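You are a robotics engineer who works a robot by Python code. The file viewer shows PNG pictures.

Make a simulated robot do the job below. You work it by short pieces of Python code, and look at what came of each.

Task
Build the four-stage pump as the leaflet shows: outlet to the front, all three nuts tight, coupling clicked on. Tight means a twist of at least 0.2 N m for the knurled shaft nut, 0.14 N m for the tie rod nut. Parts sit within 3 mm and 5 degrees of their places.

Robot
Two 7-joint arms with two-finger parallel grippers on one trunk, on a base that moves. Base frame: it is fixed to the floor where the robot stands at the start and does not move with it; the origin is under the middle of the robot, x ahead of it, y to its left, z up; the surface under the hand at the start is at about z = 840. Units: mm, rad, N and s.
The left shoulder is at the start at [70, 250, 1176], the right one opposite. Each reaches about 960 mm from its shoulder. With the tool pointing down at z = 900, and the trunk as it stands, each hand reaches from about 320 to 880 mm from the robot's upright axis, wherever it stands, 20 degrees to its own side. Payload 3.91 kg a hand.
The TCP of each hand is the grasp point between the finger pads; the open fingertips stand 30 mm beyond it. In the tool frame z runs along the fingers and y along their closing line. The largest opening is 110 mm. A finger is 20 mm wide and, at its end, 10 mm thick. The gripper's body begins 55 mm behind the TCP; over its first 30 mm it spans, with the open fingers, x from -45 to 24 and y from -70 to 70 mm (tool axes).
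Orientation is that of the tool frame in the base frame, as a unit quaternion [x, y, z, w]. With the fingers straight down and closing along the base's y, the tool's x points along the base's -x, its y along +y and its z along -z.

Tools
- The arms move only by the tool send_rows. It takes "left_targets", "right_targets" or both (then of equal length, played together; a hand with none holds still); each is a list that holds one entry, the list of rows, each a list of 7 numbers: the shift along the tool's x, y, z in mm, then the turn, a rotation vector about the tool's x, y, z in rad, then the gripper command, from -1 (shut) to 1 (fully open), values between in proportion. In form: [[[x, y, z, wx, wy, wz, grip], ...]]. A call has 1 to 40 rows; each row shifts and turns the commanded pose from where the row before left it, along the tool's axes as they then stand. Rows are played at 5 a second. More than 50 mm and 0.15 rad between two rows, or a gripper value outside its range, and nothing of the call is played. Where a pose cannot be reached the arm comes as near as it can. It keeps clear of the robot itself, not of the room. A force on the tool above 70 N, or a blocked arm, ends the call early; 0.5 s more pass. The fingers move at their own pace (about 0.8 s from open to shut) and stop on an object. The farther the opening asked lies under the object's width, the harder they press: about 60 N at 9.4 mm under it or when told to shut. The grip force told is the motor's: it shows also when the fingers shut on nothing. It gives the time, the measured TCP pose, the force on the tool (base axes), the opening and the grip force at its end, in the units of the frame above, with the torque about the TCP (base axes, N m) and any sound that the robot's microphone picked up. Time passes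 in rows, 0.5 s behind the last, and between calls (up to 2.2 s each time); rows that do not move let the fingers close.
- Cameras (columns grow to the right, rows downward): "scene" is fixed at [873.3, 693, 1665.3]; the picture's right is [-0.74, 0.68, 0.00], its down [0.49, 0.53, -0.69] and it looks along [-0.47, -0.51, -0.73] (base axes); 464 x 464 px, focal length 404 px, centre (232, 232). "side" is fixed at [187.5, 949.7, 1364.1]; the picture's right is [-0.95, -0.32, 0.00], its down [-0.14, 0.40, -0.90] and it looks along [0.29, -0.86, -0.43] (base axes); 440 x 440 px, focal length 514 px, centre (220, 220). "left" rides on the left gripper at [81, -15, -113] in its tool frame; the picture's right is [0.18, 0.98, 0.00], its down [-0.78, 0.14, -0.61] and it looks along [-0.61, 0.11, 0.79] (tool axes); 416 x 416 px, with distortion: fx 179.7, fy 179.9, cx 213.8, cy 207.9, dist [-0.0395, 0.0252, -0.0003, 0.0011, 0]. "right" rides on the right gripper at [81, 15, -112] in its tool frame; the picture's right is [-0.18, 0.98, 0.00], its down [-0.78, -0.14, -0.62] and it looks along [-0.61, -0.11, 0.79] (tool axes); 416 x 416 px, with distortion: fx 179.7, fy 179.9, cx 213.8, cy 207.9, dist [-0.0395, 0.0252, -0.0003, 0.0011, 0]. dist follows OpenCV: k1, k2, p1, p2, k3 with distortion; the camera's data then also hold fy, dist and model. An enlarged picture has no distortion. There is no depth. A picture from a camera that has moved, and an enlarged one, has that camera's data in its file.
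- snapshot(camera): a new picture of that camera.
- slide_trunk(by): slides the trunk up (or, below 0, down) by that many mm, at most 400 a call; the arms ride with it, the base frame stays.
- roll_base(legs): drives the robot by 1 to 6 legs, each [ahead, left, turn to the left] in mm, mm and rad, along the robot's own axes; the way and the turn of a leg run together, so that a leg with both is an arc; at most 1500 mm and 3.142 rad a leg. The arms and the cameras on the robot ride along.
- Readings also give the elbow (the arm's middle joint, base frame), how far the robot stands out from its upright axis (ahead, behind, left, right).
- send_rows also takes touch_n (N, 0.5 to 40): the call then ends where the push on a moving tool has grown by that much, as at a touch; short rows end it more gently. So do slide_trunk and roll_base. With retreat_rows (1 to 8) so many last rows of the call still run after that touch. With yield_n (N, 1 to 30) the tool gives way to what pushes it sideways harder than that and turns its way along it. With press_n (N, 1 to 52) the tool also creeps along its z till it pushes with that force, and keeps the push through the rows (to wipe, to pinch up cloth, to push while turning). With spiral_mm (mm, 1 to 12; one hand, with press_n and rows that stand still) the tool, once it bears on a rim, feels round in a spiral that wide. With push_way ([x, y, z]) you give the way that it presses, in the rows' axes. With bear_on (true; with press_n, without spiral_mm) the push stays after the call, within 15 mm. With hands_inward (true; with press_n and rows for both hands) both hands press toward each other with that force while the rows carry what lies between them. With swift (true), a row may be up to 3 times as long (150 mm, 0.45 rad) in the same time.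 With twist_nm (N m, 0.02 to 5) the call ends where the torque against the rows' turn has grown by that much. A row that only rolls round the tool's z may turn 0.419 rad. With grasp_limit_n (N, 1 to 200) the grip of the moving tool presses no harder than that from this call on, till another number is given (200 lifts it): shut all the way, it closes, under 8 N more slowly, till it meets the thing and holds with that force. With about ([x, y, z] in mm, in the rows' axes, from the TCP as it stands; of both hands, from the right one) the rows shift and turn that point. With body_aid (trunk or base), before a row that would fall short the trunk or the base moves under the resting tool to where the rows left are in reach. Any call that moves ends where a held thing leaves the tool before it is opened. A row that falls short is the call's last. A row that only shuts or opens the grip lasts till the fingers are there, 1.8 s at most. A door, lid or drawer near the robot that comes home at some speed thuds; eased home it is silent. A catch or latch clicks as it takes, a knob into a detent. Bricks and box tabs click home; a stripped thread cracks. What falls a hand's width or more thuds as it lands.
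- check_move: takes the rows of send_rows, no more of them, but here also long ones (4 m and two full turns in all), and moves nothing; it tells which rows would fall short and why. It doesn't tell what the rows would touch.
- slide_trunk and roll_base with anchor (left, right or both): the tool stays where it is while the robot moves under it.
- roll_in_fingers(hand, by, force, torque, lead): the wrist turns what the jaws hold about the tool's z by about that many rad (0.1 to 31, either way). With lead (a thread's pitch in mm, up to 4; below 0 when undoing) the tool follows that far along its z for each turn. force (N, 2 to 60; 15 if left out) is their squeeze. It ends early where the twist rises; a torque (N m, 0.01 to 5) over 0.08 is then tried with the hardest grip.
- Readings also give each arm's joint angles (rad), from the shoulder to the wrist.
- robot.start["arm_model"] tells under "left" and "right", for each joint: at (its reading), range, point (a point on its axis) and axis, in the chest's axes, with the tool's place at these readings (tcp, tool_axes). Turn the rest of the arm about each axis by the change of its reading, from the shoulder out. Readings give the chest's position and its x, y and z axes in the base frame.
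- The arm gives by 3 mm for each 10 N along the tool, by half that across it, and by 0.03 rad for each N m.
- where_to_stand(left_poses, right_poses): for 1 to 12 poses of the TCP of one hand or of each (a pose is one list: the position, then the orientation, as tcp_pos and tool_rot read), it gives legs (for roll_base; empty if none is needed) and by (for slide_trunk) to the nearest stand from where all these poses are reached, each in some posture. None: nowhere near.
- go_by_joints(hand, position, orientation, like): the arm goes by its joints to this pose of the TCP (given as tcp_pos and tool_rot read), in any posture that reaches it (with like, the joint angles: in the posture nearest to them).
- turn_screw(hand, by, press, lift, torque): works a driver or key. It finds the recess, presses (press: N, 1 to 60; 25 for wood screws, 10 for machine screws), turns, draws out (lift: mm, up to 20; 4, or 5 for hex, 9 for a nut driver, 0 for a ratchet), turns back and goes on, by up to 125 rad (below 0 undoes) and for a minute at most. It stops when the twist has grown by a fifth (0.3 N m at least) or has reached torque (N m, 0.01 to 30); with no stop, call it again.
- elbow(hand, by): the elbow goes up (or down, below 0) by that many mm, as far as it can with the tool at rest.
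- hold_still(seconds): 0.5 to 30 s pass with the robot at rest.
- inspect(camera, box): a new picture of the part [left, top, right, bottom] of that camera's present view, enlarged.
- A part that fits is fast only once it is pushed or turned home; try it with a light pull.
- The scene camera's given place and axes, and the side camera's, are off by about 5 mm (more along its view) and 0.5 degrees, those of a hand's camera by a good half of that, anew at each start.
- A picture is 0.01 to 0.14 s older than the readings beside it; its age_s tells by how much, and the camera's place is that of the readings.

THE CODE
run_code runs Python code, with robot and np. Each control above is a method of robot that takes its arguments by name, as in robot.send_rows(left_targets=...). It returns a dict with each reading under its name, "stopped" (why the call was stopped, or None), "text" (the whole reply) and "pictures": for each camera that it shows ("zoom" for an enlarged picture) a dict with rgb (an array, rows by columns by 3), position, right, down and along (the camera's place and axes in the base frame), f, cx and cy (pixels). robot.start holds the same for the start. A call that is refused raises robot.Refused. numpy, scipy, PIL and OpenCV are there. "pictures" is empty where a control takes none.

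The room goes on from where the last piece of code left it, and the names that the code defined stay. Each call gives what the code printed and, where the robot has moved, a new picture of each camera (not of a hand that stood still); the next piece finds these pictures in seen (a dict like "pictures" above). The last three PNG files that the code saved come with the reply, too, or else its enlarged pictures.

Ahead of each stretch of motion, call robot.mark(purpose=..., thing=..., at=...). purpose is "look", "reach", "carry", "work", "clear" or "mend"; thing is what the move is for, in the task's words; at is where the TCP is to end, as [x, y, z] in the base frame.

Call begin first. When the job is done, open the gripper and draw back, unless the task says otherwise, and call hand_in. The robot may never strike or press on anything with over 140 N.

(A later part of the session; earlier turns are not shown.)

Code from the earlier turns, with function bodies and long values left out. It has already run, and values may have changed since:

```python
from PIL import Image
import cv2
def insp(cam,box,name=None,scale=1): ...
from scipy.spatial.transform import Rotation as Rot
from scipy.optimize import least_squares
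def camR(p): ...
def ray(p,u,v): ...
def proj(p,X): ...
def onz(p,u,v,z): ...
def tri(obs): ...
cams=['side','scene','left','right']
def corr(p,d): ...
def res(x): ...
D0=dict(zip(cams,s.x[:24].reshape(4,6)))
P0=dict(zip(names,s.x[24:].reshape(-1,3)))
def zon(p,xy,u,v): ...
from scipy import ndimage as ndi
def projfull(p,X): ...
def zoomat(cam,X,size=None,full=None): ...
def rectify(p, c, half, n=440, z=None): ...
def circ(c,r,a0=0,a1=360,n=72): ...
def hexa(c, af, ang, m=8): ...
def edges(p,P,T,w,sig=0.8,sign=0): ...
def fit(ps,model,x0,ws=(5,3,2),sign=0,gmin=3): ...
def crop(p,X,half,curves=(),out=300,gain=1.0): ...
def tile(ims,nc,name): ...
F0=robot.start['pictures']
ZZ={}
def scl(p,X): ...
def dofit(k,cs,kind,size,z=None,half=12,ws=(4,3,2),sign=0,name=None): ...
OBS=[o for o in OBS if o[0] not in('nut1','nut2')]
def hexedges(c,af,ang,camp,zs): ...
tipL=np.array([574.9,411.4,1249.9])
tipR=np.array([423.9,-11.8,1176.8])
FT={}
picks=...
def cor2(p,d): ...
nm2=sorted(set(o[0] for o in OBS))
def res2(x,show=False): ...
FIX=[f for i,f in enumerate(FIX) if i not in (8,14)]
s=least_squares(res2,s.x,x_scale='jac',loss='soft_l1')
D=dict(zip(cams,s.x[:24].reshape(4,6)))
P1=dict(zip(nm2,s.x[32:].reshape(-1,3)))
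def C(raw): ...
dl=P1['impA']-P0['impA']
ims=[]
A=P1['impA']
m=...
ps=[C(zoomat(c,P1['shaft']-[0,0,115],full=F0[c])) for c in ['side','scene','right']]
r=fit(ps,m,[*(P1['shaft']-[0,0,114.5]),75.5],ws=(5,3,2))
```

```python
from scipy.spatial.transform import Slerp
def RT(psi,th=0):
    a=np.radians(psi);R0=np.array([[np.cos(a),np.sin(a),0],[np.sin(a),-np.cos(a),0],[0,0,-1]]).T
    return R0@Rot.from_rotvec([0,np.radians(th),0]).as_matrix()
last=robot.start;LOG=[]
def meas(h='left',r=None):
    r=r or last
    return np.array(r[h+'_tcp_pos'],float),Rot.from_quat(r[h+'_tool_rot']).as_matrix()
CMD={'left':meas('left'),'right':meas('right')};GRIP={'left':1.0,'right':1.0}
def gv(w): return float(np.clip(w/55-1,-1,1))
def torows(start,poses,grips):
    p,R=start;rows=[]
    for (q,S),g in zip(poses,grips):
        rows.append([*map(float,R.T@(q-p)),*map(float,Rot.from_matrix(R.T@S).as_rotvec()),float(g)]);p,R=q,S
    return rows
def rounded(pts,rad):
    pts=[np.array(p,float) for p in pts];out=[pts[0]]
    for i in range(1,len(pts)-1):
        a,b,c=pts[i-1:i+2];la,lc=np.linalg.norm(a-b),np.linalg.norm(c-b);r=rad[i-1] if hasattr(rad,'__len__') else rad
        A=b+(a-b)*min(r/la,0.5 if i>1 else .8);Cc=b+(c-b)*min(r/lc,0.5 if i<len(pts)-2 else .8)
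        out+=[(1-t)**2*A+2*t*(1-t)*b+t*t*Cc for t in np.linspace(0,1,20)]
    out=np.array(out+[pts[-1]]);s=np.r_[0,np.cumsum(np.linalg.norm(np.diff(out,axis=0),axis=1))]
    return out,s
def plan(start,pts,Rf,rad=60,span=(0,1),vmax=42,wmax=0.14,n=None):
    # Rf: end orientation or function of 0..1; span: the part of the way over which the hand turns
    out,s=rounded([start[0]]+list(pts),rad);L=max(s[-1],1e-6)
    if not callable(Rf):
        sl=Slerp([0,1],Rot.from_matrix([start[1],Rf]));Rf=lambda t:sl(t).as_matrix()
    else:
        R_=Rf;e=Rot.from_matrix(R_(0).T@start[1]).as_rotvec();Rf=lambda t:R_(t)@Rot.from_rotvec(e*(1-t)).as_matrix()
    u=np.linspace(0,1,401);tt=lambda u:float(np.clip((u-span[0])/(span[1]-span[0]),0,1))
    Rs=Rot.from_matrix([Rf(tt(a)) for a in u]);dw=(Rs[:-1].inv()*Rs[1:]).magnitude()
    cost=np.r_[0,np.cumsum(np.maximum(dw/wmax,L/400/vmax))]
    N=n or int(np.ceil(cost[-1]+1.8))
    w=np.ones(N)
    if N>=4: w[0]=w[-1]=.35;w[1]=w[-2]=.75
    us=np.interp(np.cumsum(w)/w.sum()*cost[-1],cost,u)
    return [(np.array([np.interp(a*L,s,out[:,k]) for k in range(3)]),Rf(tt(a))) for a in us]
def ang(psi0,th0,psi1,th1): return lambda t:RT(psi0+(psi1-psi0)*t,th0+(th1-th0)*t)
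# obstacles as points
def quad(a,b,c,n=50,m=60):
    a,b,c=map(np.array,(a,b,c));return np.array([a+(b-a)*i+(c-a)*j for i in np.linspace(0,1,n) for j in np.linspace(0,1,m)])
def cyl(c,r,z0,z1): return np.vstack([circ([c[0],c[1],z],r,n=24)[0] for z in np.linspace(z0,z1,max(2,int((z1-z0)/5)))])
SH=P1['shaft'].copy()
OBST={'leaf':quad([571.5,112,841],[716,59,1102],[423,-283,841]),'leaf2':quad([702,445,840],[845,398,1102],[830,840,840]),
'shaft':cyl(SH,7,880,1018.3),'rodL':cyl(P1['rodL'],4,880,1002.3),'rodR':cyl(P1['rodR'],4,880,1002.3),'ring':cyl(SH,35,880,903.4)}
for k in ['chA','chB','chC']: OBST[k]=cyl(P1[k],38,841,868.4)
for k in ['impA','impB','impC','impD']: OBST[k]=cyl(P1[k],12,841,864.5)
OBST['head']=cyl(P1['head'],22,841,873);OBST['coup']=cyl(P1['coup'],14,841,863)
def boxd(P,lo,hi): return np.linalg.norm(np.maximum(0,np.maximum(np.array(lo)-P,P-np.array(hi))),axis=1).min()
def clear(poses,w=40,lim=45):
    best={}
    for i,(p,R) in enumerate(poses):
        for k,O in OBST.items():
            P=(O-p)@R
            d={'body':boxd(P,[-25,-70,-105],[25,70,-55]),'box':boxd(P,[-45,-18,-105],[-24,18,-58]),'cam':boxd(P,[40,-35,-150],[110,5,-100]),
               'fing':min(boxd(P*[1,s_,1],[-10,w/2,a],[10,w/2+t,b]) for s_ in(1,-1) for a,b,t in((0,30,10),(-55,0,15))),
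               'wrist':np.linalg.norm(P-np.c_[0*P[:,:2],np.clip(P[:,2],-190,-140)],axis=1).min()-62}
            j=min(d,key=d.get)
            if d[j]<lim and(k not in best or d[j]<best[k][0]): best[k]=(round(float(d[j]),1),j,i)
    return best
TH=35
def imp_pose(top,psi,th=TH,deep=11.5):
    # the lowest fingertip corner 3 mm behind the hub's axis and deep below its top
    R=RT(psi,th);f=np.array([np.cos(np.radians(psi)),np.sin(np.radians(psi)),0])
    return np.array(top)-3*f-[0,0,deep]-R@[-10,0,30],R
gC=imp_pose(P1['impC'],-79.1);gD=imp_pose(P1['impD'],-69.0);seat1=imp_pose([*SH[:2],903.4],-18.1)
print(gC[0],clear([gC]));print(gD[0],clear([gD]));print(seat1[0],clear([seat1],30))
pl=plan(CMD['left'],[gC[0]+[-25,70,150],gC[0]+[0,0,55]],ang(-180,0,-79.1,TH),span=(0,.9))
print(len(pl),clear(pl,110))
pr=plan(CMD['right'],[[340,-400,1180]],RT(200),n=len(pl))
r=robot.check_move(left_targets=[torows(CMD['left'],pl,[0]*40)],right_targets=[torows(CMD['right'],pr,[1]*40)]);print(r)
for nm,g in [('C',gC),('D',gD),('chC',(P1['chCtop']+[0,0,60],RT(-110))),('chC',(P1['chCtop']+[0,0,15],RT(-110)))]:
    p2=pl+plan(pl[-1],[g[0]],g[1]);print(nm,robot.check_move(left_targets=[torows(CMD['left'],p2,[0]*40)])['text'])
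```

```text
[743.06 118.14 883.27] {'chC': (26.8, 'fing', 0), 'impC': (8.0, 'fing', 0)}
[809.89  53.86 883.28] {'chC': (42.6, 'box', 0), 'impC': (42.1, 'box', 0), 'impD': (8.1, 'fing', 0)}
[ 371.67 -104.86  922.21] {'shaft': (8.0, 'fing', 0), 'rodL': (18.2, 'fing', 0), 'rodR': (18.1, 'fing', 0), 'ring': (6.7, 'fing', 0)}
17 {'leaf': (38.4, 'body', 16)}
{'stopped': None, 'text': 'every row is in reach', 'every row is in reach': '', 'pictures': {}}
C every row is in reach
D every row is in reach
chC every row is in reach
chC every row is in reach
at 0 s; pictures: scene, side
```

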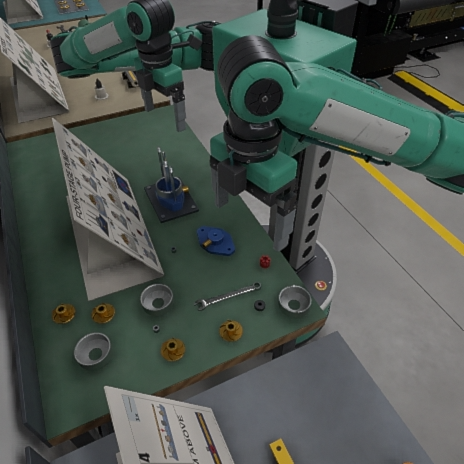

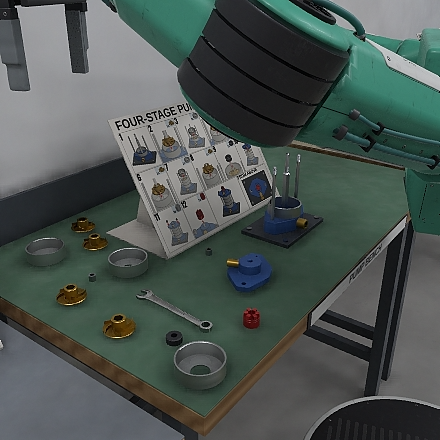

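```python
def show(r,h='left'):
    p,R=meas(h,r);e=np.degrees(Rot.from_matrix(R@CMD[h][1].T).as_rotvec())
    print('t',r['t'],'stopped:',r['stopped'],'| pos',p,'err',p-CMD[h][0],'rot err',e,'F',r[h+'_ft_force'],'M',r[h+'_moment'],'open',r[h+'_opening'],'grip',r[h+'_grasp_force'])
    ex={k:v for k,v in r.items() if k not in robot.start}
    if ex: print('   ',ex)
def run(poses,grip=None,right=None,**kw):
    global last
    if grip is None: grip=GRIP['left']
    g=list(grip) if hasattr(grip,'__len__') else [grip]*len(poses)
    a=dict(left_targets=[torows(CMD['left'],poses,g)])
    if right: a['right_targets']=[torows(CMD['right'],right,[GRIP['right']]*40)]
    r=robot.send_rows(**a,**kw);last=r;LOG.append(r)
    CMD['left']=poses[-1];GRIP['left']=g[len(poses)-1]
    if right: CMD['right']=right[-1]
    show(r)
    if r['stopped']: CMD['left']=meas('left');print(r['text'])
    return r
def L(x): return [float(round(a,1)) for a in x]
robot.mark(purpose='reach',thing='first impeller',at=L(gC[0]))
r=run(pl,gv(42),right=pr)
print(r['text'])
def mount(r,h='left'):
    p,R=meas(h,r);c=r['pictures'][h];return R.T@(c['position']-p),np.degrees(Rot.from_matrix(R.T@camR(c)).as_rotvec())
print(mount(robot.start),mount(r),mount(robot.start,'right'),mount(r,'right'))
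```

```text
t 4.5 stopped: None | pos [740.9 118.1 939.2] err [-2.16 -0.04  0.93] rot err [ 0.04 -0.07 -0.07] F [0.9, 0.0, 1.1] M [-0.01, 0.02, 0.03] open 41.7 grip 0.0
    {"left joints allow a turn about the tool's z of": [2.094, -4.363], "right joints allow a turn about the tool's z of": [5.585, -0.349]}
t: 4.5
left_tcp_pos: [740.9, 118.1, 939.2]
left_tool_rot: [0.735, -0.608, 0.232, 0.191]
left_ft_force: [0.9, 0.0, 1.1]
left_moment: [-0.01, 0.02, 0.03]
left_opening: 41.7
left_grasp_force: 0.0
left_joint angles: [1.618, 0.531, -1.88, 1.23, -0.937, 0.887, -0.939]
left_elbow: [424.9, 436.4, 1188.5]
right_tcp_pos: [340.8, -401.7, 1178.0]
right_tool_rot: [-0.173, 0.985, 0.003, 0.002]
right_ft_force: [0.0, 0.2, -0.2]
right_moment: [-0.02, -0.01, 0.0]
right_opening: 109.8
right_grasp_force: 0.2
right_joint angles: [2.018, 1.492, -1.379, 2.272, -1.1, 2.011, -2.597]
right_elbow: [113.8, -646.8, 1200.6]
left joints allow a turn about the tool's z of: [2.094, -4.363]
right joints allow a turn about the tool's z of: [5.585, -0.349]
trunk travel left (down, up): [-611.0, 329.0]
robot x, y, heading: [3.8, -0.7, -0.002]
stands out: [794.0, 290.0, 518.0, 722.0]
chest position: [4.6, -2.1, 1176.1]
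chest axes: [[1.0, -0.0001, -0.0034], [0.0001, 1.0, 0.0009], [0.0034, -0.0009, 1.0]]
Traceback (most recent call last):
  File "code16", line 25, in <module>
    print(mount(robot.start),mount(r),mount(robot.start,'right'),mount(r,'right'))
                             ~~~~~^^^
  File "code16", line 24, in mount
    p,R=meas(h,r);c=r['pictures'][h];return R.T@(c['position']-p),np.degrees(Rot.from_matrix(R.T@camR(c)).as_rotvec())
                    ~~~~~~~~~~~~~^^^
KeyError: 'left'
at 4 s; pictures: scene, right, left, side
```

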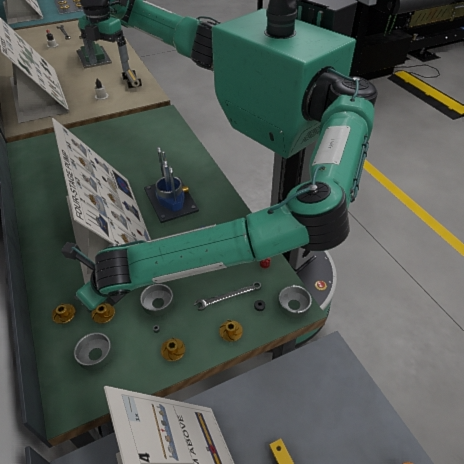

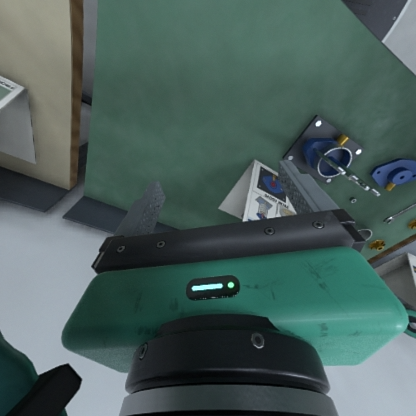

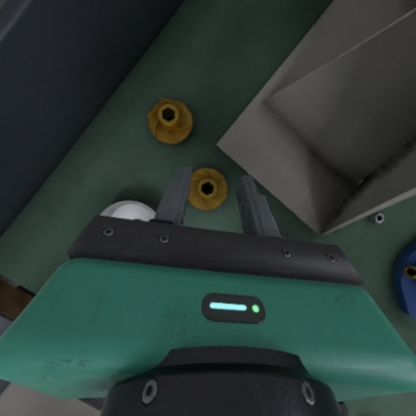

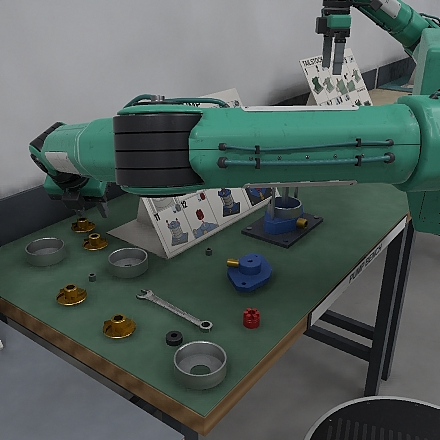

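```python
def mount(r,c,h='left'):
    p,R=meas(h,r);return R.T@(c['position']-p),np.degrees(Rot.from_matrix(R.T@camR(c)).as_rotvec())
for h in('left','right'): print(mount(robot.start,F0[h],h),mount(last,seen[h],h))
FEAT={'impA':('hex',14.3,13.9,1),'impB':('hex',14.3,2.4,1),'impC':('hex',14.3,10.9,1),'impD':('hex',14.3,21.0,1),
'nut1':('circ',8.35,0,1),'nut2':('circ',8.35,0,1),'knurl':('circ',10.5,0,1),'headh1':('circ',8.8,0,1),'headh2':('circ',8.8,0,1),
'b++':('hex',11.4,11.9,-1),'b+-':('hex',11.4,11.9,-1),'b-+':('hex',11.4,11.9,-1),'b--':('hex',11.4,11.9,-1),
'shaft':('circ',5.9,0,0),'rodL':('circ',5.9,0,0),'rodR':('circ',5.9,0,0)}
def coarse(p,P,T,rng,sign=0,step=.25):
    if '_d' not in p:
        G=p['rgb'].astype(float);p['_d']=(ndi.gaussian_filter(G,(1.3,1.3,0),order=(0,1,0)),ndi.gaussian_filter(G,(1.3,1.3,0),order=(1,0,0)))
    gx,gy=p['_d'];uv=proj(p,P);t=proj(p,P+.01*T)-uv;t/=np.linalg.norm(t,axis=1)[:,None];nn=np.stack([-t[:,1],t[:,0]],-1)
    g=np.arange(-rng,rng+.01,step);O=np.array([[a,b,0] for a in g for b in g]);U=np.clip(proj(p,P[None]+O[:,None]).astype(int),0,gx.shape[0]-1)
    d=gx[U[...,1],U[...,0]]*nn[None,:,0,None]+gy[U[...,1],U[...,0]]*nn[None,:,1,None]
    v=np.linalg.norm(d,axis=2) if sign==0 else np.maximum(0,sign*d.sum(2))
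    return O[np.sqrt(v).sum(1).argmax()]
def find(k,cam,full,X=None,rng=6,feat=None,ims=None,raw=None):
    X=np.array(P1[k] if X is None else X,float);kind,size,a0,sign=feat or FEAT[k]
    raw=raw or zoomat(cam,X,full=full);p=C(raw)
    m=(lambda x:hexa([x[0],x[1],X[2]],x[2],x[3])) if kind=='hex' else (lambda x:circ([x[0],x[1],X[2]],x[2]/2))
    x0=np.array([X[0],X[1],size]+([a0] if kind=='hex' else []))
    x0[:2]+=coarse(p,*m(x0),rng,sign)[:2]
    x,e,n=fit(p,m,x0,ws=(3,2,1.5),sign=sign);Y=np.array([x[0],x[1],X[2]])
    print(' ',k,cam,'at',Y,'d',(Y-X)[:2],'size',x[2:],round(e,2),n)
    if ims is not None: ims.append(crop(p,Y,scl(p,Y)*max(12,size*.65),[m(x)[0]],250,1.6))
    return raw,proj(p,Y),Y,x
VIEWS=[dict(r=robot.start,cmd=meas('left',robot.start),full=F0['left'],obs=[(k,raw,uv) for k,raw,uv,_ in OBS if raw['cam']=='left'])]
def view(keys):
    full=robot.snapshot(camera='left')['pictures']['left'];ims=[];obs=[]
    for k in keys:
        raw,uv,Y,x=find(k,'left',full,ims=ims);obs.append((k,raw,uv))
    VIEWS.append(dict(r=last,cmd=CMD['left'],full=full,obs=obs));tile(ims,4,'a.png');return full
full=view(['impC','impD','nut1','headh2'])
p_,R_=meas();raw=zoomat('left',p_+R_@[0,0,25],size=110,full=full);p=C(raw);w=last['left_opening']
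def padpts(p_,R_,w): return np.array([p_+R_@[a,s_*w/2,b] for s_ in(1,-1) for a,b in [(a,30) for a in range(-10,11,2)]+[(a,b) for a in(-10,10) for b in range(-20,30,2)]])
Image.fromarray(crop(p,p_+R_@[0,0,25],200,[padpts(p_,R_,w)],900,2)).save('b.png')
```

```text
(array([  81.6,  -13.1, -111.4]), array([-31.48, -26.35,  76.54])) (array([  79.65,  -15.64, -112.79]), array([-31.5 , -26.35,  76.45]))
(array([  81.22,   13.98, -111.97]), array([-27.67, -33.15,  96.14])) (array([  82.09,   14.37, -111.74]), array([-27.51, -33.15,  96.26]))
  impC left at [747.7  108.26 864.46] d [2.36 1.92] size [14.35 10.93] 0.09 48
  impD left at [816.61  44.67 864.47] d [2.41 2.02] size [14.38 21.05] 0.05 48
  nut1 left at [505.51  65.58 852.48] d [2.25 1.73] size [8.45] 0.01 72
numpy/_core/fromnumeric.py:3860: RuntimeWarning: Mean of empty slice.
  return _methods._mean(a, axis=axis, dtype=dtype,
numpy/_core/_methods.py:144: RuntimeWarning: invalid value encountered in scalar divide
  ret = ret.dtype.type(ret / rcount)
  headh2 left at [405.48  60.59 854.47] d [ 1.75 -6.  ] size [8.8] nan 0
at 4 s; pictures: a.png, b.png
```

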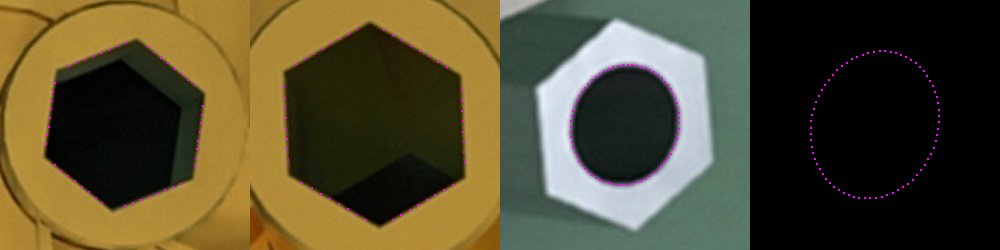

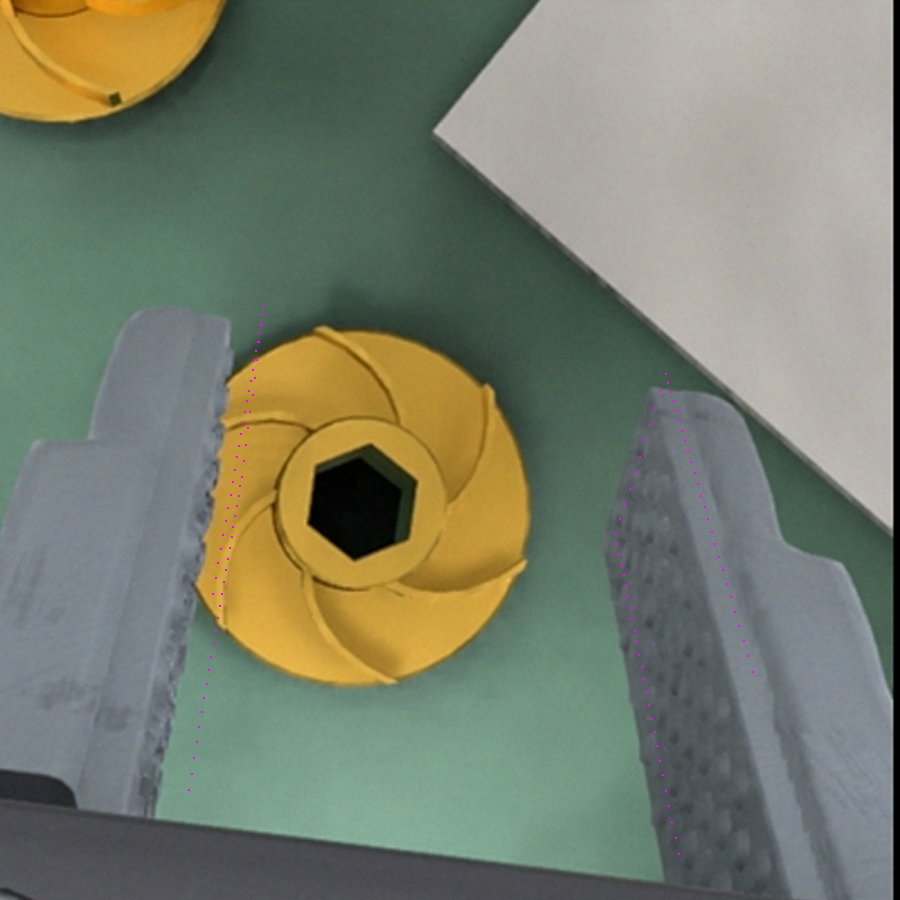

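```python
VIEWS[-1]['obs']=VIEWS[-1]['obs'][:3]
Rnom=Rot.from_rotvec(np.radians([-31.49,-26.35,76.5])).as_matrix()
RCT=Rnom@Rot.from_rotvec(D['left'][3:]).as_matrix()
c0=proj(p,p_+R_@[0,0,25])
FO=[(raw,c0-200+np.array(uv)/900*400,[a,s_,41.9]) for uv,a,s_ in [((230,318),10,-1),((652,388),10,1),((607,522),-10,1)]]
for nm,rw,uv,P in FIX:
    if nm[:2]=='Ll': FO.append((rw,uv,[-(P[0]-574.9),np.sign(P[1]-411.4),110.0]))
def toolcam(raw,t=None):
    q={k:v for k,v in raw.items()};q['position']=np.array(TCT if t is None else t);q['right'],q['down'],q['along']=RCT.T;return q
def f(x): return np.concatenate([(proj(toolcam(rw,x[:3]),[a,s_*(w/2+x[3]),30])-uv)/rw['f']*165 for rw,uv,(a,s_,w) in FO]+[[(x[3]-.5)*.5]])
s_=least_squares(f,[81,-15,-113,.5],loss='soft_l1',f_scale=.2);print(s_.x,s_.fun);TCT=s_.x[:3]
def locate(obs,rot=True):
    # tool pose in the map from the landmarks in one hand-camera view
    p0=C(obs[0][1]);R0=camR(p0)
    def cam(raw,x):
        q=dict(raw);q['position']=p0['position']+x[:3];q['right'],q['down'],q['along']=(Rot.from_rotvec(x[3:]).as_matrix()@R0).T;return q
    f=lambda x:np.concatenate([(proj(cam(rw,x),P1[k])-uv)/scl(rw,P1[k])/0.1 for k,rw,uv in obs]+[x[:3]/3,x[3:]/0.0012])
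    s=least_squares(f,np.zeros(6),x_scale=[1,1,1,.003,.003,.003],loss='soft_l1');q=cam(obs[0][1],s.x)
    R=camR(q)@RCT.T;return q['position']-R@TCT,R,s
for V in VIEWS:
    p_,R_,s_=locate(V['obs']);print(p_,'-read',p_-meas('left',V['r'])[0],'-cmd',p_-V['cmd'][0],np.degrees(Rot.from_matrix(R_@V['cmd'][1].T).as_rotvec()),s_.x[:3],np.degrees(s_.x[3:]),s_.cost)
    print('  from camera reading',V['full']['position']-camR(V['full'])@Rnom.T@[81,-15,-113])
```

```text
[  77.9   -15.96 -111.96    1.06] [ 0.02 -0.12  0.12 -0.11 -0.31  2.61  0.03  0.02  0.25  0.15 -0.32 -0.17  0.28]
[ 574.6   411.85 1278.5 ] -read [-0.3   0.45 -1.4 ] -cmd [-0.3   0.45 -1.4 ] [ 0.    0.01 -0.03] [-0.03  0.02 -0.03] [-0. -0. -0.] 0.2440018186216273
  from camera reading [ 574.29  413.27 1278.29]
[740.25 117.94 938.24] -read [-0.65 -0.16 -0.96] -cmd [-2.81 -0.2  -0.03] [ 0.04 -0.07 -0.07] [-2.43 -1.93 -0.02] [-0.   -0.02 -0.04] 0.7745302298172692
  from camera reading [741.3  119.2  938.26]
at 4 s; pictures: none, as the robot has not moved
```

```python
p_,R_,_=locate(VIEWS[-1]['obs']);CMD['left']=(p_,CMD['left'][1])
r=run(plan(CMD['left'],[gC[0]],gC[1],vmax=18))
if not r['stopped']:
    r=run([CMD['left']],-1,grasp_limit_n=40)
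def inhand(Xt,Rt,feats,ims=None,size=None,rng=3):
    # feats: (kind,size,angle,sign,dz) in a frame Rt (part's upright axes in the tool), round the expected point Xt in the tool
    full=robot.snapshot(camera='left')['pictures']['left']
    def pc(raw):
        q=dict(raw);q['position']=Rt.T@(TCT-Xt);q['right'],q['down'],q['along']=(Rt.T@RCT).T;return q
    p=pc(zoomat('left',[0,0,0],size=size,full=pc(full)));out=[];cur=[]
    for kind,sz,a0,sign,off in feats:
        off=np.array(off,float) if hasattr(off,'__len__') else np.array([0,0,off],float)
        m=(lambda x:hexa([x[0],x[1],off[2]],x[2],x[3])) if kind=='hex' else (lambda x:circ([x[0],x[1],off[2]],x[2]/2))
        x0=np.array([off[0],off[1],sz]+([a0] if kind=='hex' else []),float);x0[:2]+=coarse(p,*m(x0),rng,sign)[:2]
        x,e,n=fit(p,m,x0,ws=(3,2,1.5),sign=sign);print('  in hand',kind,x,round(e,2),n);out.append(x);cur.append(m(x)[0])
    Image.fromarray(crop(p,[0,0,0],200,cur,700,1.8)).save('h.png')
    return out,p
Xt=gC[1].T@(P1['impC']-gC[0]);Rt=gC[1].T
o,p=inhand(Xt,Rt,[('hex',14.35,10.9,1,0)])
```

```text
t 5.8 stopped: None | pos [743.7 118.1 885.2] err [ 0.64 -0.04  1.93] rot err [-0.04 -0.   -0.1 ] F [0.1, -0.4, -0.5] M [-0.03, -0.01, 0.01] open 41.7 grip 0.0
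    {"left joints allow a turn about the tool's z of": [2.094, -4.363]}
t 7.2 stopped: None | pos [743.6 118.1 885.4] err [ 0.54 -0.04  2.13] rot err [0.09 0.22 0.01] F [0.6, -0.3, 0.1] M [0.01, 0.0, 0.01] open 21.6 grip 35.5
    {'left_mean force': [-0.06, -0.06, 0.15], 'right_mean force': [-0.12, 0.12, 0.09], "left joints allow a turn about the tool's z of": [2.094, -4.363]}
  in hand hex [ 0.58 -1.38 14.31 10.93] 0.01 48
at 7 s; pictures: scene, left, side, h.png
```

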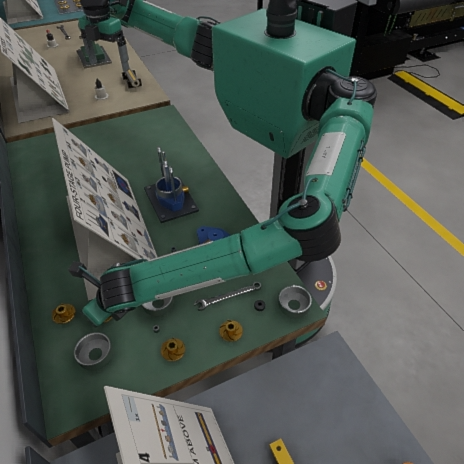

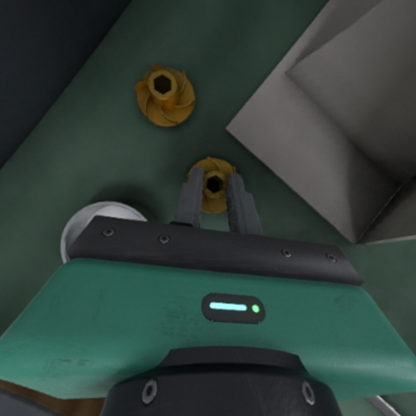

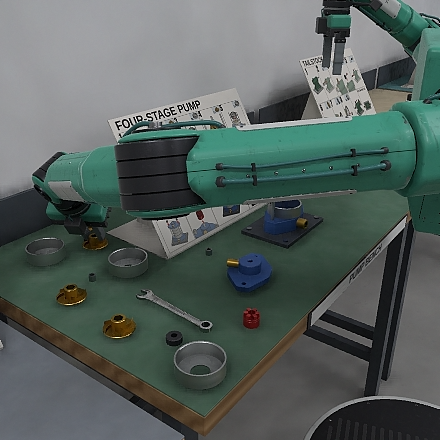

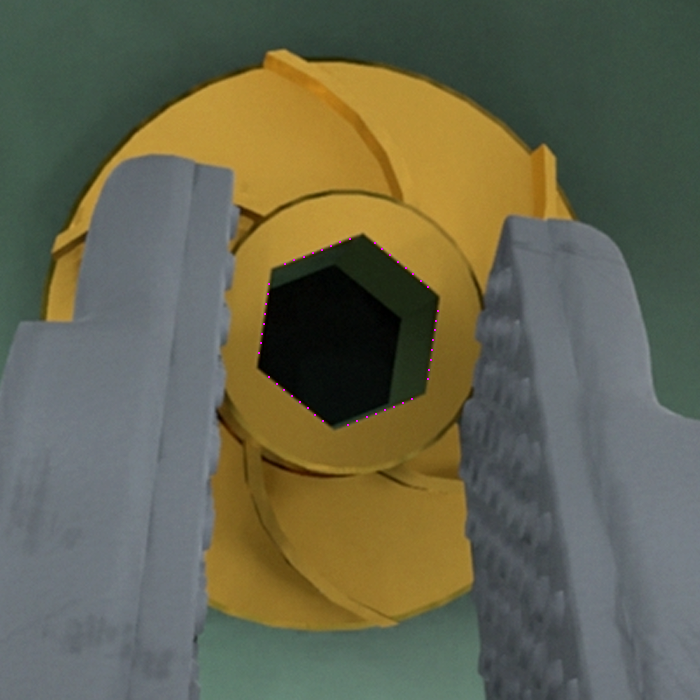

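```python
full=view(['impD']);pt,Rtrue,_=locate(VIEWS[-1]['obs']);print('true',pt,pt-CMD['left'][0])
Xh=Xt+Rt@[o[0][0],o[0][1],-0.7];OBST.pop('impC')
def at_part(X,R,Xh): return np.array(X,float)-R@Xh,R
up1=at_part([*SH[:2],SH[2]+24+8],RT(-18.1,TH),Xh)
pl=plan(CMD['left'],[gC[0]+[-3,15,90],[560,135,1060],up1[0]+[5,15,35],up1[0]],up1[1],rad=[70,120,45],span=(.15,.92))
print(len(pl),clear(pl,24),robot.check_move(left_targets=[torows(CMD['left'],pl,[-1]*40)])['text'])
```

```text
impD left at [815.96  44.3  864.47] d [1.76 1.66] size [14.33 20.87] 0.01 48
true [743.42 118.7  883.87] [0.35 0.56 0.61]
16 {'chC': (37.7, 'fing', 0), 'leaf': (21.9, 'fing', 4), 'shaft': (21.9, 'fing', 15)} every row is in reach
at 7 s; pictures: scene, side, a.png
```

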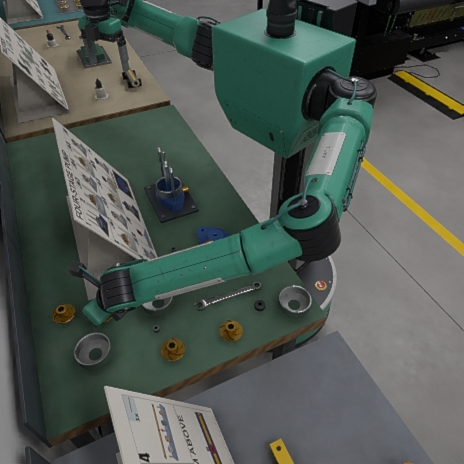

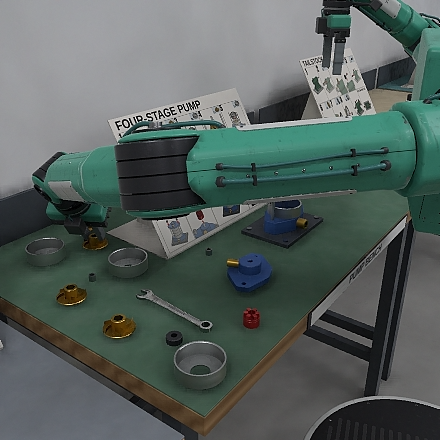

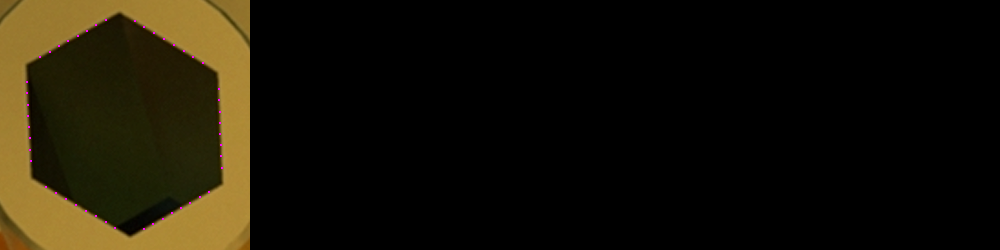

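```python
def clearpart(poses,Xh,r,h,lim=45):
    best={}
    for i,(p,R) in enumerate(poses):
        c=p+R@Xh
        for k,O in OBST.items():
            d=np.hypot(np.maximum(0,np.linalg.norm(O[:,:2]-c[:2],axis=1)-r),np.maximum(0,np.maximum(O[:,2]-c[2],c[2]-h-O[:,2]))).min()
            if d<lim and (k not in best or d<best[k][0]): best[k]=(round(float(d),1),i)
    return best
pl=plan(CMD['left'],[[738,150,950],[690,215,1010],[520,150,1070],up1[0]+[5,15,35],up1[0]],up1[1],rad=[50,60,120,45],span=(.25,.92))
c1,c2=clear(pl,24),clearpart(pl,Xh,27,24);print(len(pl),c1,c2)
if min(c1.get('leaf',[99])[0],c2.get('leaf',[99])[0])>35 and c2.get('chC',[99])[0]>20:
    robot.mark(purpose='carry',thing='first impeller',at=L(seat1[0]))
    r=run(pl);print(r['left_elbow'],r['left_joint angles'])
    o,p=inhand(Xh,Rt,[('hex',14.35,10.9,1,0)])
    full=view(['b++','b+-','rodL','rodR']);pt,Rtrue,s_=locate(VIEWS[-1]['obs']);print('true',pt,pt-CMD['left'][0],s_.x[:3],np.degrees(s_.x[3:]),s_.fun)
```

```text
18 {'chC': (34.7, 'fing', 0), 'shaft': (21.9, 'fing', 17)} {'chC': (29.3, 1), 'shaft': (8.0, 17), 'rodL': (31.8, 17), 'rodR': (31.7, 17)}
t 11.3 stopped: None | pos [ 371.7 -106.6 1073.2] err [ 1.52 -1.91  3.42] rot err [-0.04  0.01 -0.13] F [1.5, 0.4, -0.8] M [-0.06, 0.02, 0.0] open 21.6 grip 35.2
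    {"left joints allow a turn about the tool's z of": [5.061, -1.047]}
[377.0, 222.7, 1430.2] [2.276, -0.026, -1.841, 2.227, -1.772, 1.145, 2.03]
  in hand hex [-0.08  0.   14.4  10.93] 0.05 27
  b++ left at [449.32 -53.95 854.39] d [-0.52  1.05] size [11.41 11.74] 0.0 48
  b+- left at [ 404.75 -190.11  854.39] d [-0.56  1.19] size [11.39 12.43] 0.08 45
  rodL left at [ 398.78  -58.1  1002.31] d [-0.46  1.2 ] size [5.94] 0.07 59
  rodR left at [ 366.55 -156.39 1002.31] d [-0.46  1.42] size [5.89] 0.1 52
true [ 372.26 -104.58 1070.28] [2.08 0.11 0.51] [ 0.41 -1.45  0.4 ] [ 0.05 -0.01  0.03] [-0.05  0.1  -0.32 -0.12  0.07  0.03  0.31 -0.02  0.14 -0.48  0.13  0.73 -0.1   0.46]
at 11 s; pictures: scene, left, side, h.png, a.png
```

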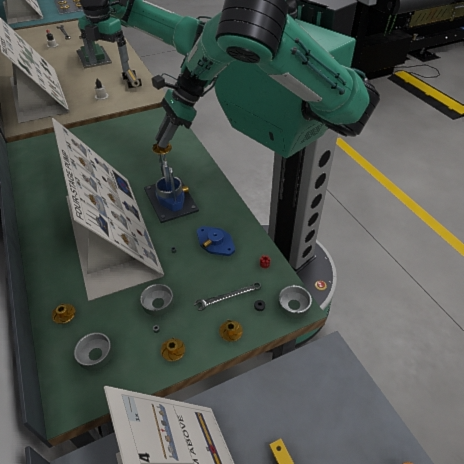

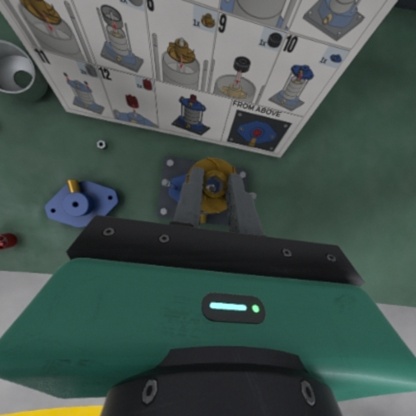

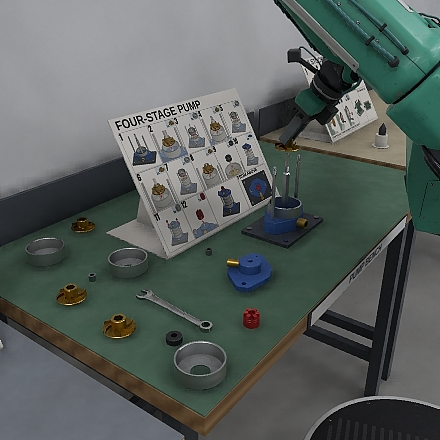

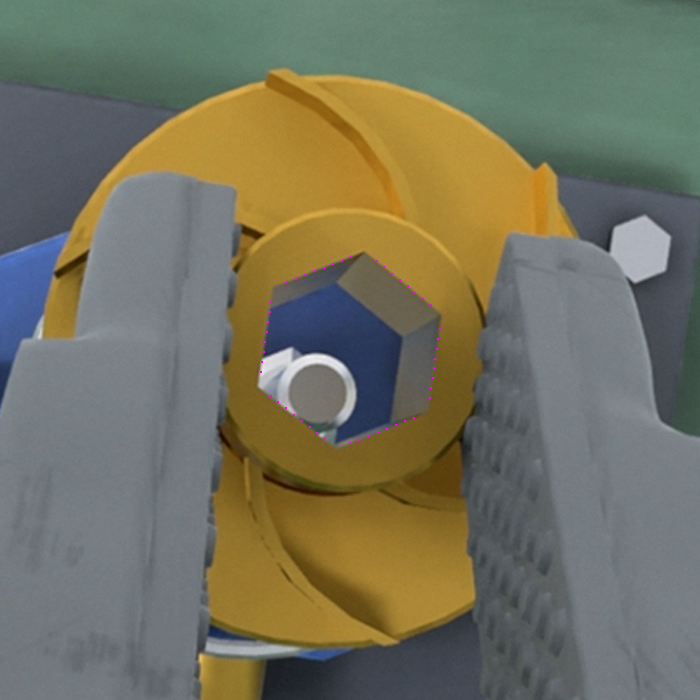

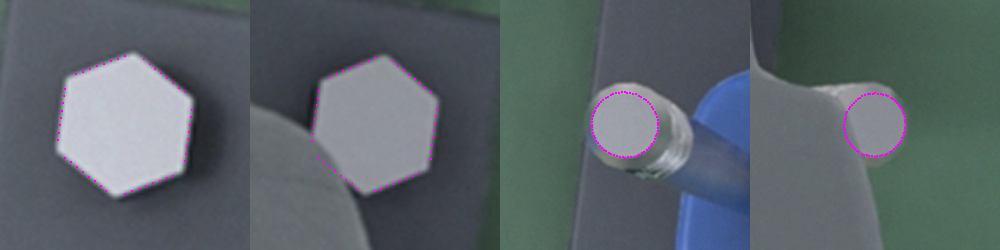

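```python
def rebase(keys):
    view(keys);pt,Rtrue,s_=locate(VIEWS[-1]['obs'])
    print('true',pt,'off',pt-CMD['left'][0],'rot',np.degrees(Rot.from_matrix(Rtrue@CMD['left'][1].T).as_rotvec()),'worst',round(abs(s_.fun).max(),1))
    return pt,Rtrue,abs(s_.fun).max()
CMD['left']=(pt,CMD['left'][1])
Rp=RT(-18.1,TH)
a1=at_part([*SH[:2],1041],Rp,Xh);a2=at_part([*SH[:2],1002],Rp,Xh)
r=run(plan(CMD['left'],[a1[0],a2[0]],Rp,rad=5,vmax=16))
pt,Rtrue,w=rebase(['b++','rodL','shaft'])
o,p=inhand(Xh,Rt,[('hex',14.35,10.9,0,0)],rng=.5)
print('hub top',pt+Rtrue@Xh,SH)
```

```text
t 12.6 stopped: None | pos [ 369.8 -104.8 1023.5] err [-0.38 -0.11  1.99] rot err [-0.04  0.01 -0.13] F [0.6, 0.2, -0.5] M [0.0, -0.02, 0.0] open 21.6 grip 35.2
    {"left joints allow a turn about the tool's z of": [2.618, -1.396]}
  b++ left at [449.5  -54.47 854.39] d [-0.35  0.54] size [11.41 11.76] 0.02 48
  rodL left at [ 398.91  -58.63 1002.31] d [-0.33  0.67] size [5.94] 0.1 67
  shaft left at [ 382.78 -107.55 1018.27] d [-0.31  1.03] size [5.96] 0.09 70
true [ 369.27 -104.19 1022.57] off [-0.91  0.5   1.06] rot [-0.04  0.08 -0.16] worst 0.8
  in hand hex [-0.03  0.02 14.43 10.79] 0.09 44
hub top [ 382.14 -108.14 1003.05] [ 383.09 -108.59 1018.27]
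at 13 s; pictures: scene, left, side, a.png, h.png
```

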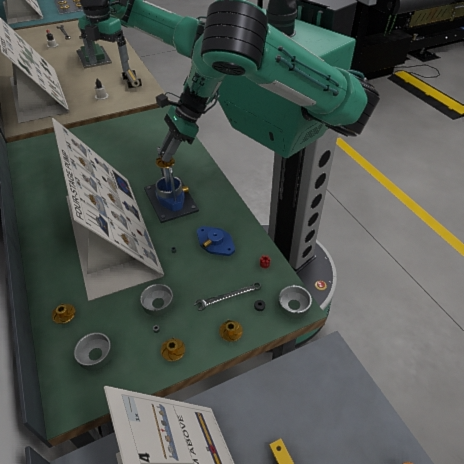

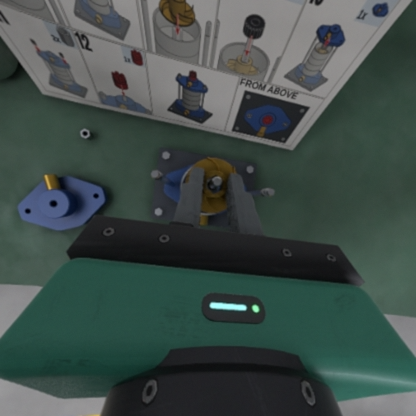

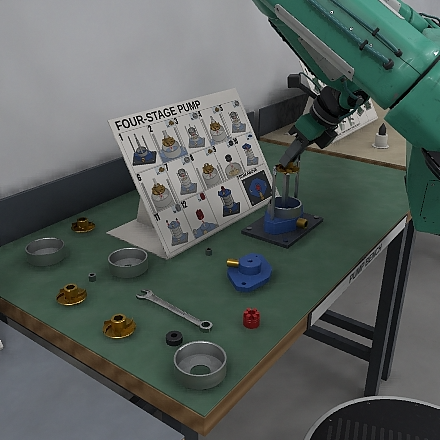

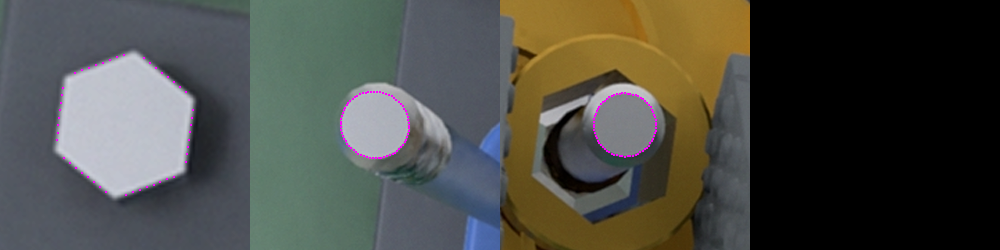

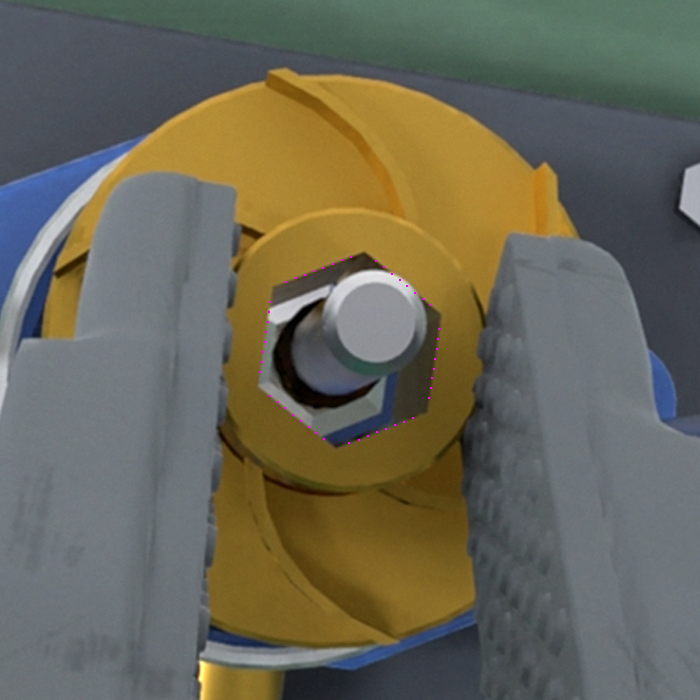

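```python
CMD['left']=(pt,CMD['left'][1])
a1=at_part([*SH[:2],998],Rp,Xh);a2=at_part([*SH[:2],902],Rp,Xh)
pl=[a1]+[at_part([*SH[:2],z],Rp,Xh) for z in np.linspace(998,902,21)[1:]]
print(clear(pl,24,20))
r=run(pl,touch_n=10)
pt,Rtrue,w=rebase(['b++','rodL','shaft','rodR'])
o,p=inhand(Xh,Rt,[('hex',14.35,10.9,0,0)],rng=.5)
print('hub top',pt+Rtrue@Xh,SH)
def look(cams_,X,name='z.png',size=None,gain=1.5):
    ps=[C(zoomat(c,X,size=size)) for c in cams_]
    tile([np.clip(cv2.resize(p['rgb'],(560,560),interpolation=cv2.INTER_CUBIC)*gain,0,255).astype(np.uint8) for p in ps],min(2,len(ps)),name);return ps
ps=look(['side','scene'],[*SH[:2],930])
```

```text
{'shaft': (4.7, 'fing', 0), 'ring': (9.1, 'fing', 20)}
t 17.7 stopped: stopped in row 21 (left hand): the force on the tool changed by as much as was asked; the commanded pose now lies on the row's line, as far along as the tool got | pos [ 370.4 -105.1  924.7] err [ 0.22 -0.41  3.19] rot err [ 0.04 -0.15 -0.1 ] F [1.7, -1.4, 0.2] M [-0.02, -0.03, 0.0] open 21.6 grip 35.4
    {"left joints allow a turn about the tool's z of": [0.873, -1.571], 'stopped in row 21 (left hand)': "the force on the tool changed by as much as was asked; the commanded pose now lies on the row's line, as far along as the tool got"}
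t: 17.7
left_tcp_pos: [370.4, -105.1, 924.7]
left_tool_rot: [0.941, -0.151, 0.298, 0.047]
left_ft_force: [1.7, -1.4, 0.2]
left_moment: [-0.02, -0.03, 0.0]
left_opening: 21.6
left_grasp_force: 35.4
left_joint angles: [1.976, -0.187, -2.087, 2.208, -2.175, 1.206, 2.29]
left_elbow: [429.3, 158.9, 1319.6]
right_tcp_pos: [341.0, -402.0, 1177.9]
right_tool_rot: [-0.173, 0.985, 0.003, 0.002]
right_ft_force: [1.2, 0.0, -0.1]
right_moment: [0.01, 0.03, 0.02]
right_opening: 109.8
right_grasp_force: 0.0
right_joint angles: [2.03, 1.487, -1.391, 2.271, -1.098, 2.011, -2.594]
right_elbow: [115.9, -645.8, 1203.9]
left joints allow a turn about the tool's z of: [0.873, -1.571]
trunk travel left (down, up): [-611.0, 329.0]
robot x, y, heading: [3.8, -0.7, -0.002]
stands out: [522.0, 290.0, 317.0, 724.0]
chest position: [2.8, -2.3, 1176.0]
chest axes: [[1.0, 0.0, -0.0029], [0.0, 1.0, 0.0024], [0.0029, -0.0024, 1.0]]
stopped in row 21 (left hand): the force on the tool changed by as much as was asked; the commanded pose now lies on the row's line, as far along as the tool got
  b++ left at [449.72 -54.66 854.39] d [-0.12  0.34] size [11.33 11.79] 0.01 48
  rodL left at [ 398.8   -59.34 1002.31] d [-0.45 -0.04] size [5.83] 0.29 71
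  shaft left at [ 382.91 -107.32 1018.27] d [-0.19  1.27] size [5.82] 0.1 58
  rodR left at [ 367.18 -155.67 1002.31] d [0.18 2.14] size [5.83] 0.2 70
true [ 369.97 -104.18  924.45] off [-0.43  0.92 -0.25] rot [-0.07 -0.05 -0.05] worst 1.0
  in hand hex [-0.07  0.01 14.41 10.89] 0.08 21
hub top [ 382.94 -108.12  904.99] [ 383.09 -108.59 1018.27]
at 18 s; pictures: scene, left, side, a.png, h.png, z.png
```

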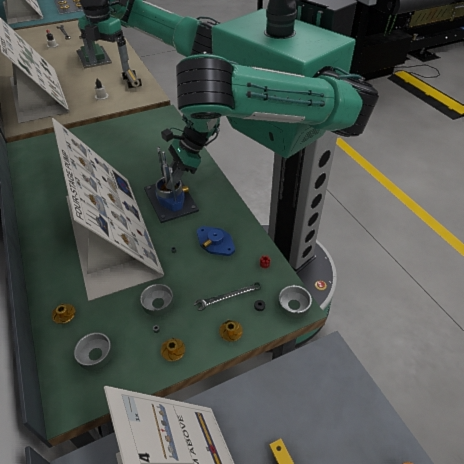

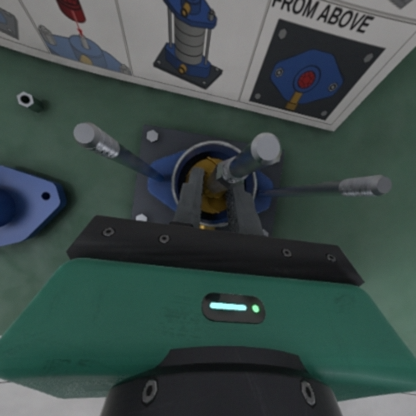

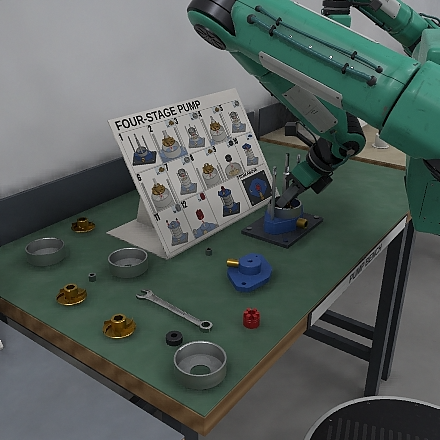

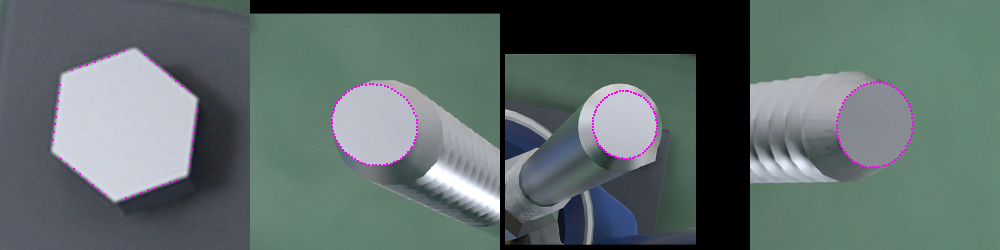

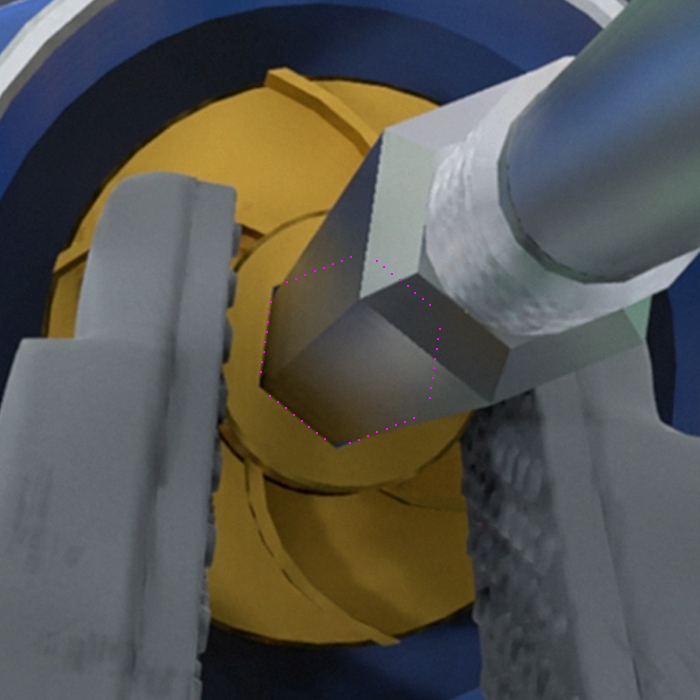

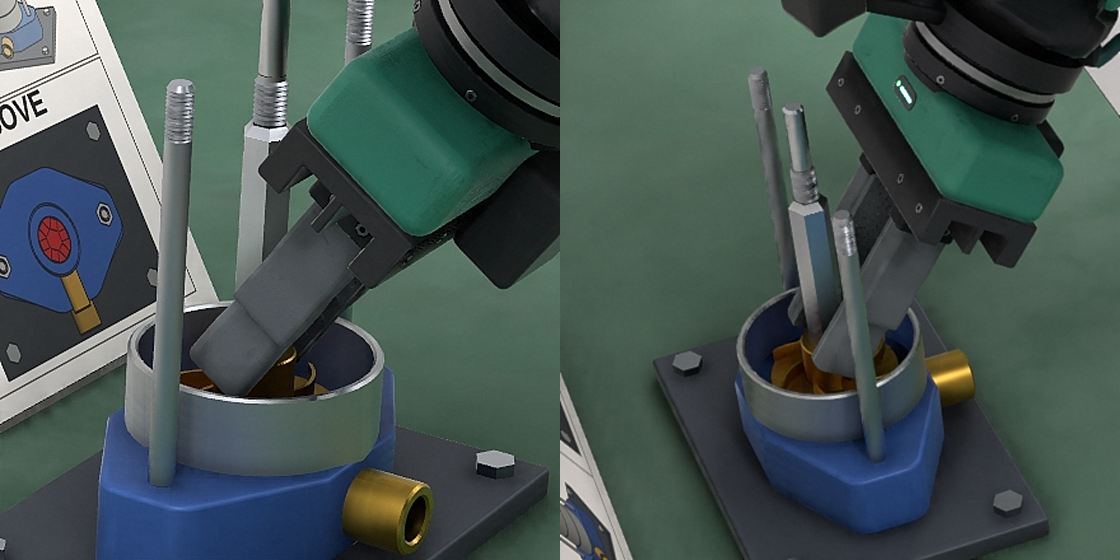

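```python
def check(pl,g=0):
    t=robot.check_move(left_targets=[torows(CMD['left'],pl,[g]*40)])['text'];print(t);return t.startswith('every')
CMD['left']=(pt,Rp)
fu=np.array([np.cos(np.radians(-18.1)),np.sin(np.radians(-18.1)),0]);fv=np.array([-fu[1],fu[0],0]);UP=np.array([0,0,1.])
Rc=RT(-108.1)
gA=(P1['chAtop']+UP*(30-6.5),Rc)
pl=plan(CMD['left'],[pt+UP*30-fu*6,pt+UP*120-fu*40,[365,130,1060],gA[0]+UP*90-fv*15,gA[0]+UP*35],ang(-18.1,TH,-108.1,0),rad=[15,60,120,40],span=(.14,.92),vmax=40)
g=[gv(32) if p[0][1]<0 else gv(96) for p in pl]
c=clear(pl[:6],32,25),clear(pl[6:],96,25);print(len(pl),c,np.round(g,2))
if check(pl):
    robot.mark(purpose='clear',thing='first impeller',at=L(pt))
    r=run([CMD['left']],gv(32))
    robot.mark(purpose='reach',thing='first chamber',at=L(gA[0]))
    r=run(pl,g)
    pt,Rtrue,w=rebase(['knurl'])
    full=robot.snapshot(camera='left')['pictures']['left'];ims=[]
    P1['chAhole']=np.array([*P1['chAtop'][:2],842.5]);FEAT['chAhole']=('circ',29.7,0,1)
    find('chAhole','left',full,ims=ims);tile(ims,1,'b.png')
```

```text
19 ({'shaft': (8.9, 'fing', 0), 'rodL': (18.4, 'fing', 0), 'rodR': (18.5, 'fing', 0), 'ring': (8.8, 'fing', 0)}, {}) [-0.42 -0.42 -0.42 -0.42 -0.42 -0.42  0.75  0.75  0.75  0.75  0.75  0.75  0.75  0.75  0.75  0.75  0.75  0.75  0.75]
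left hand would fall short: row 8, 9, 10, 11, 12, 13, 14, 15, 16, 17, 18 (row 8: joint 4 at its end (1 is at the shoulder); short by 20.0 mm and 0.052 rad; another posture of the arm reaches the last pose; with body_aid the robot looks for a place from which the rows are in reach)
at 18 s; pictures: scene, side
```

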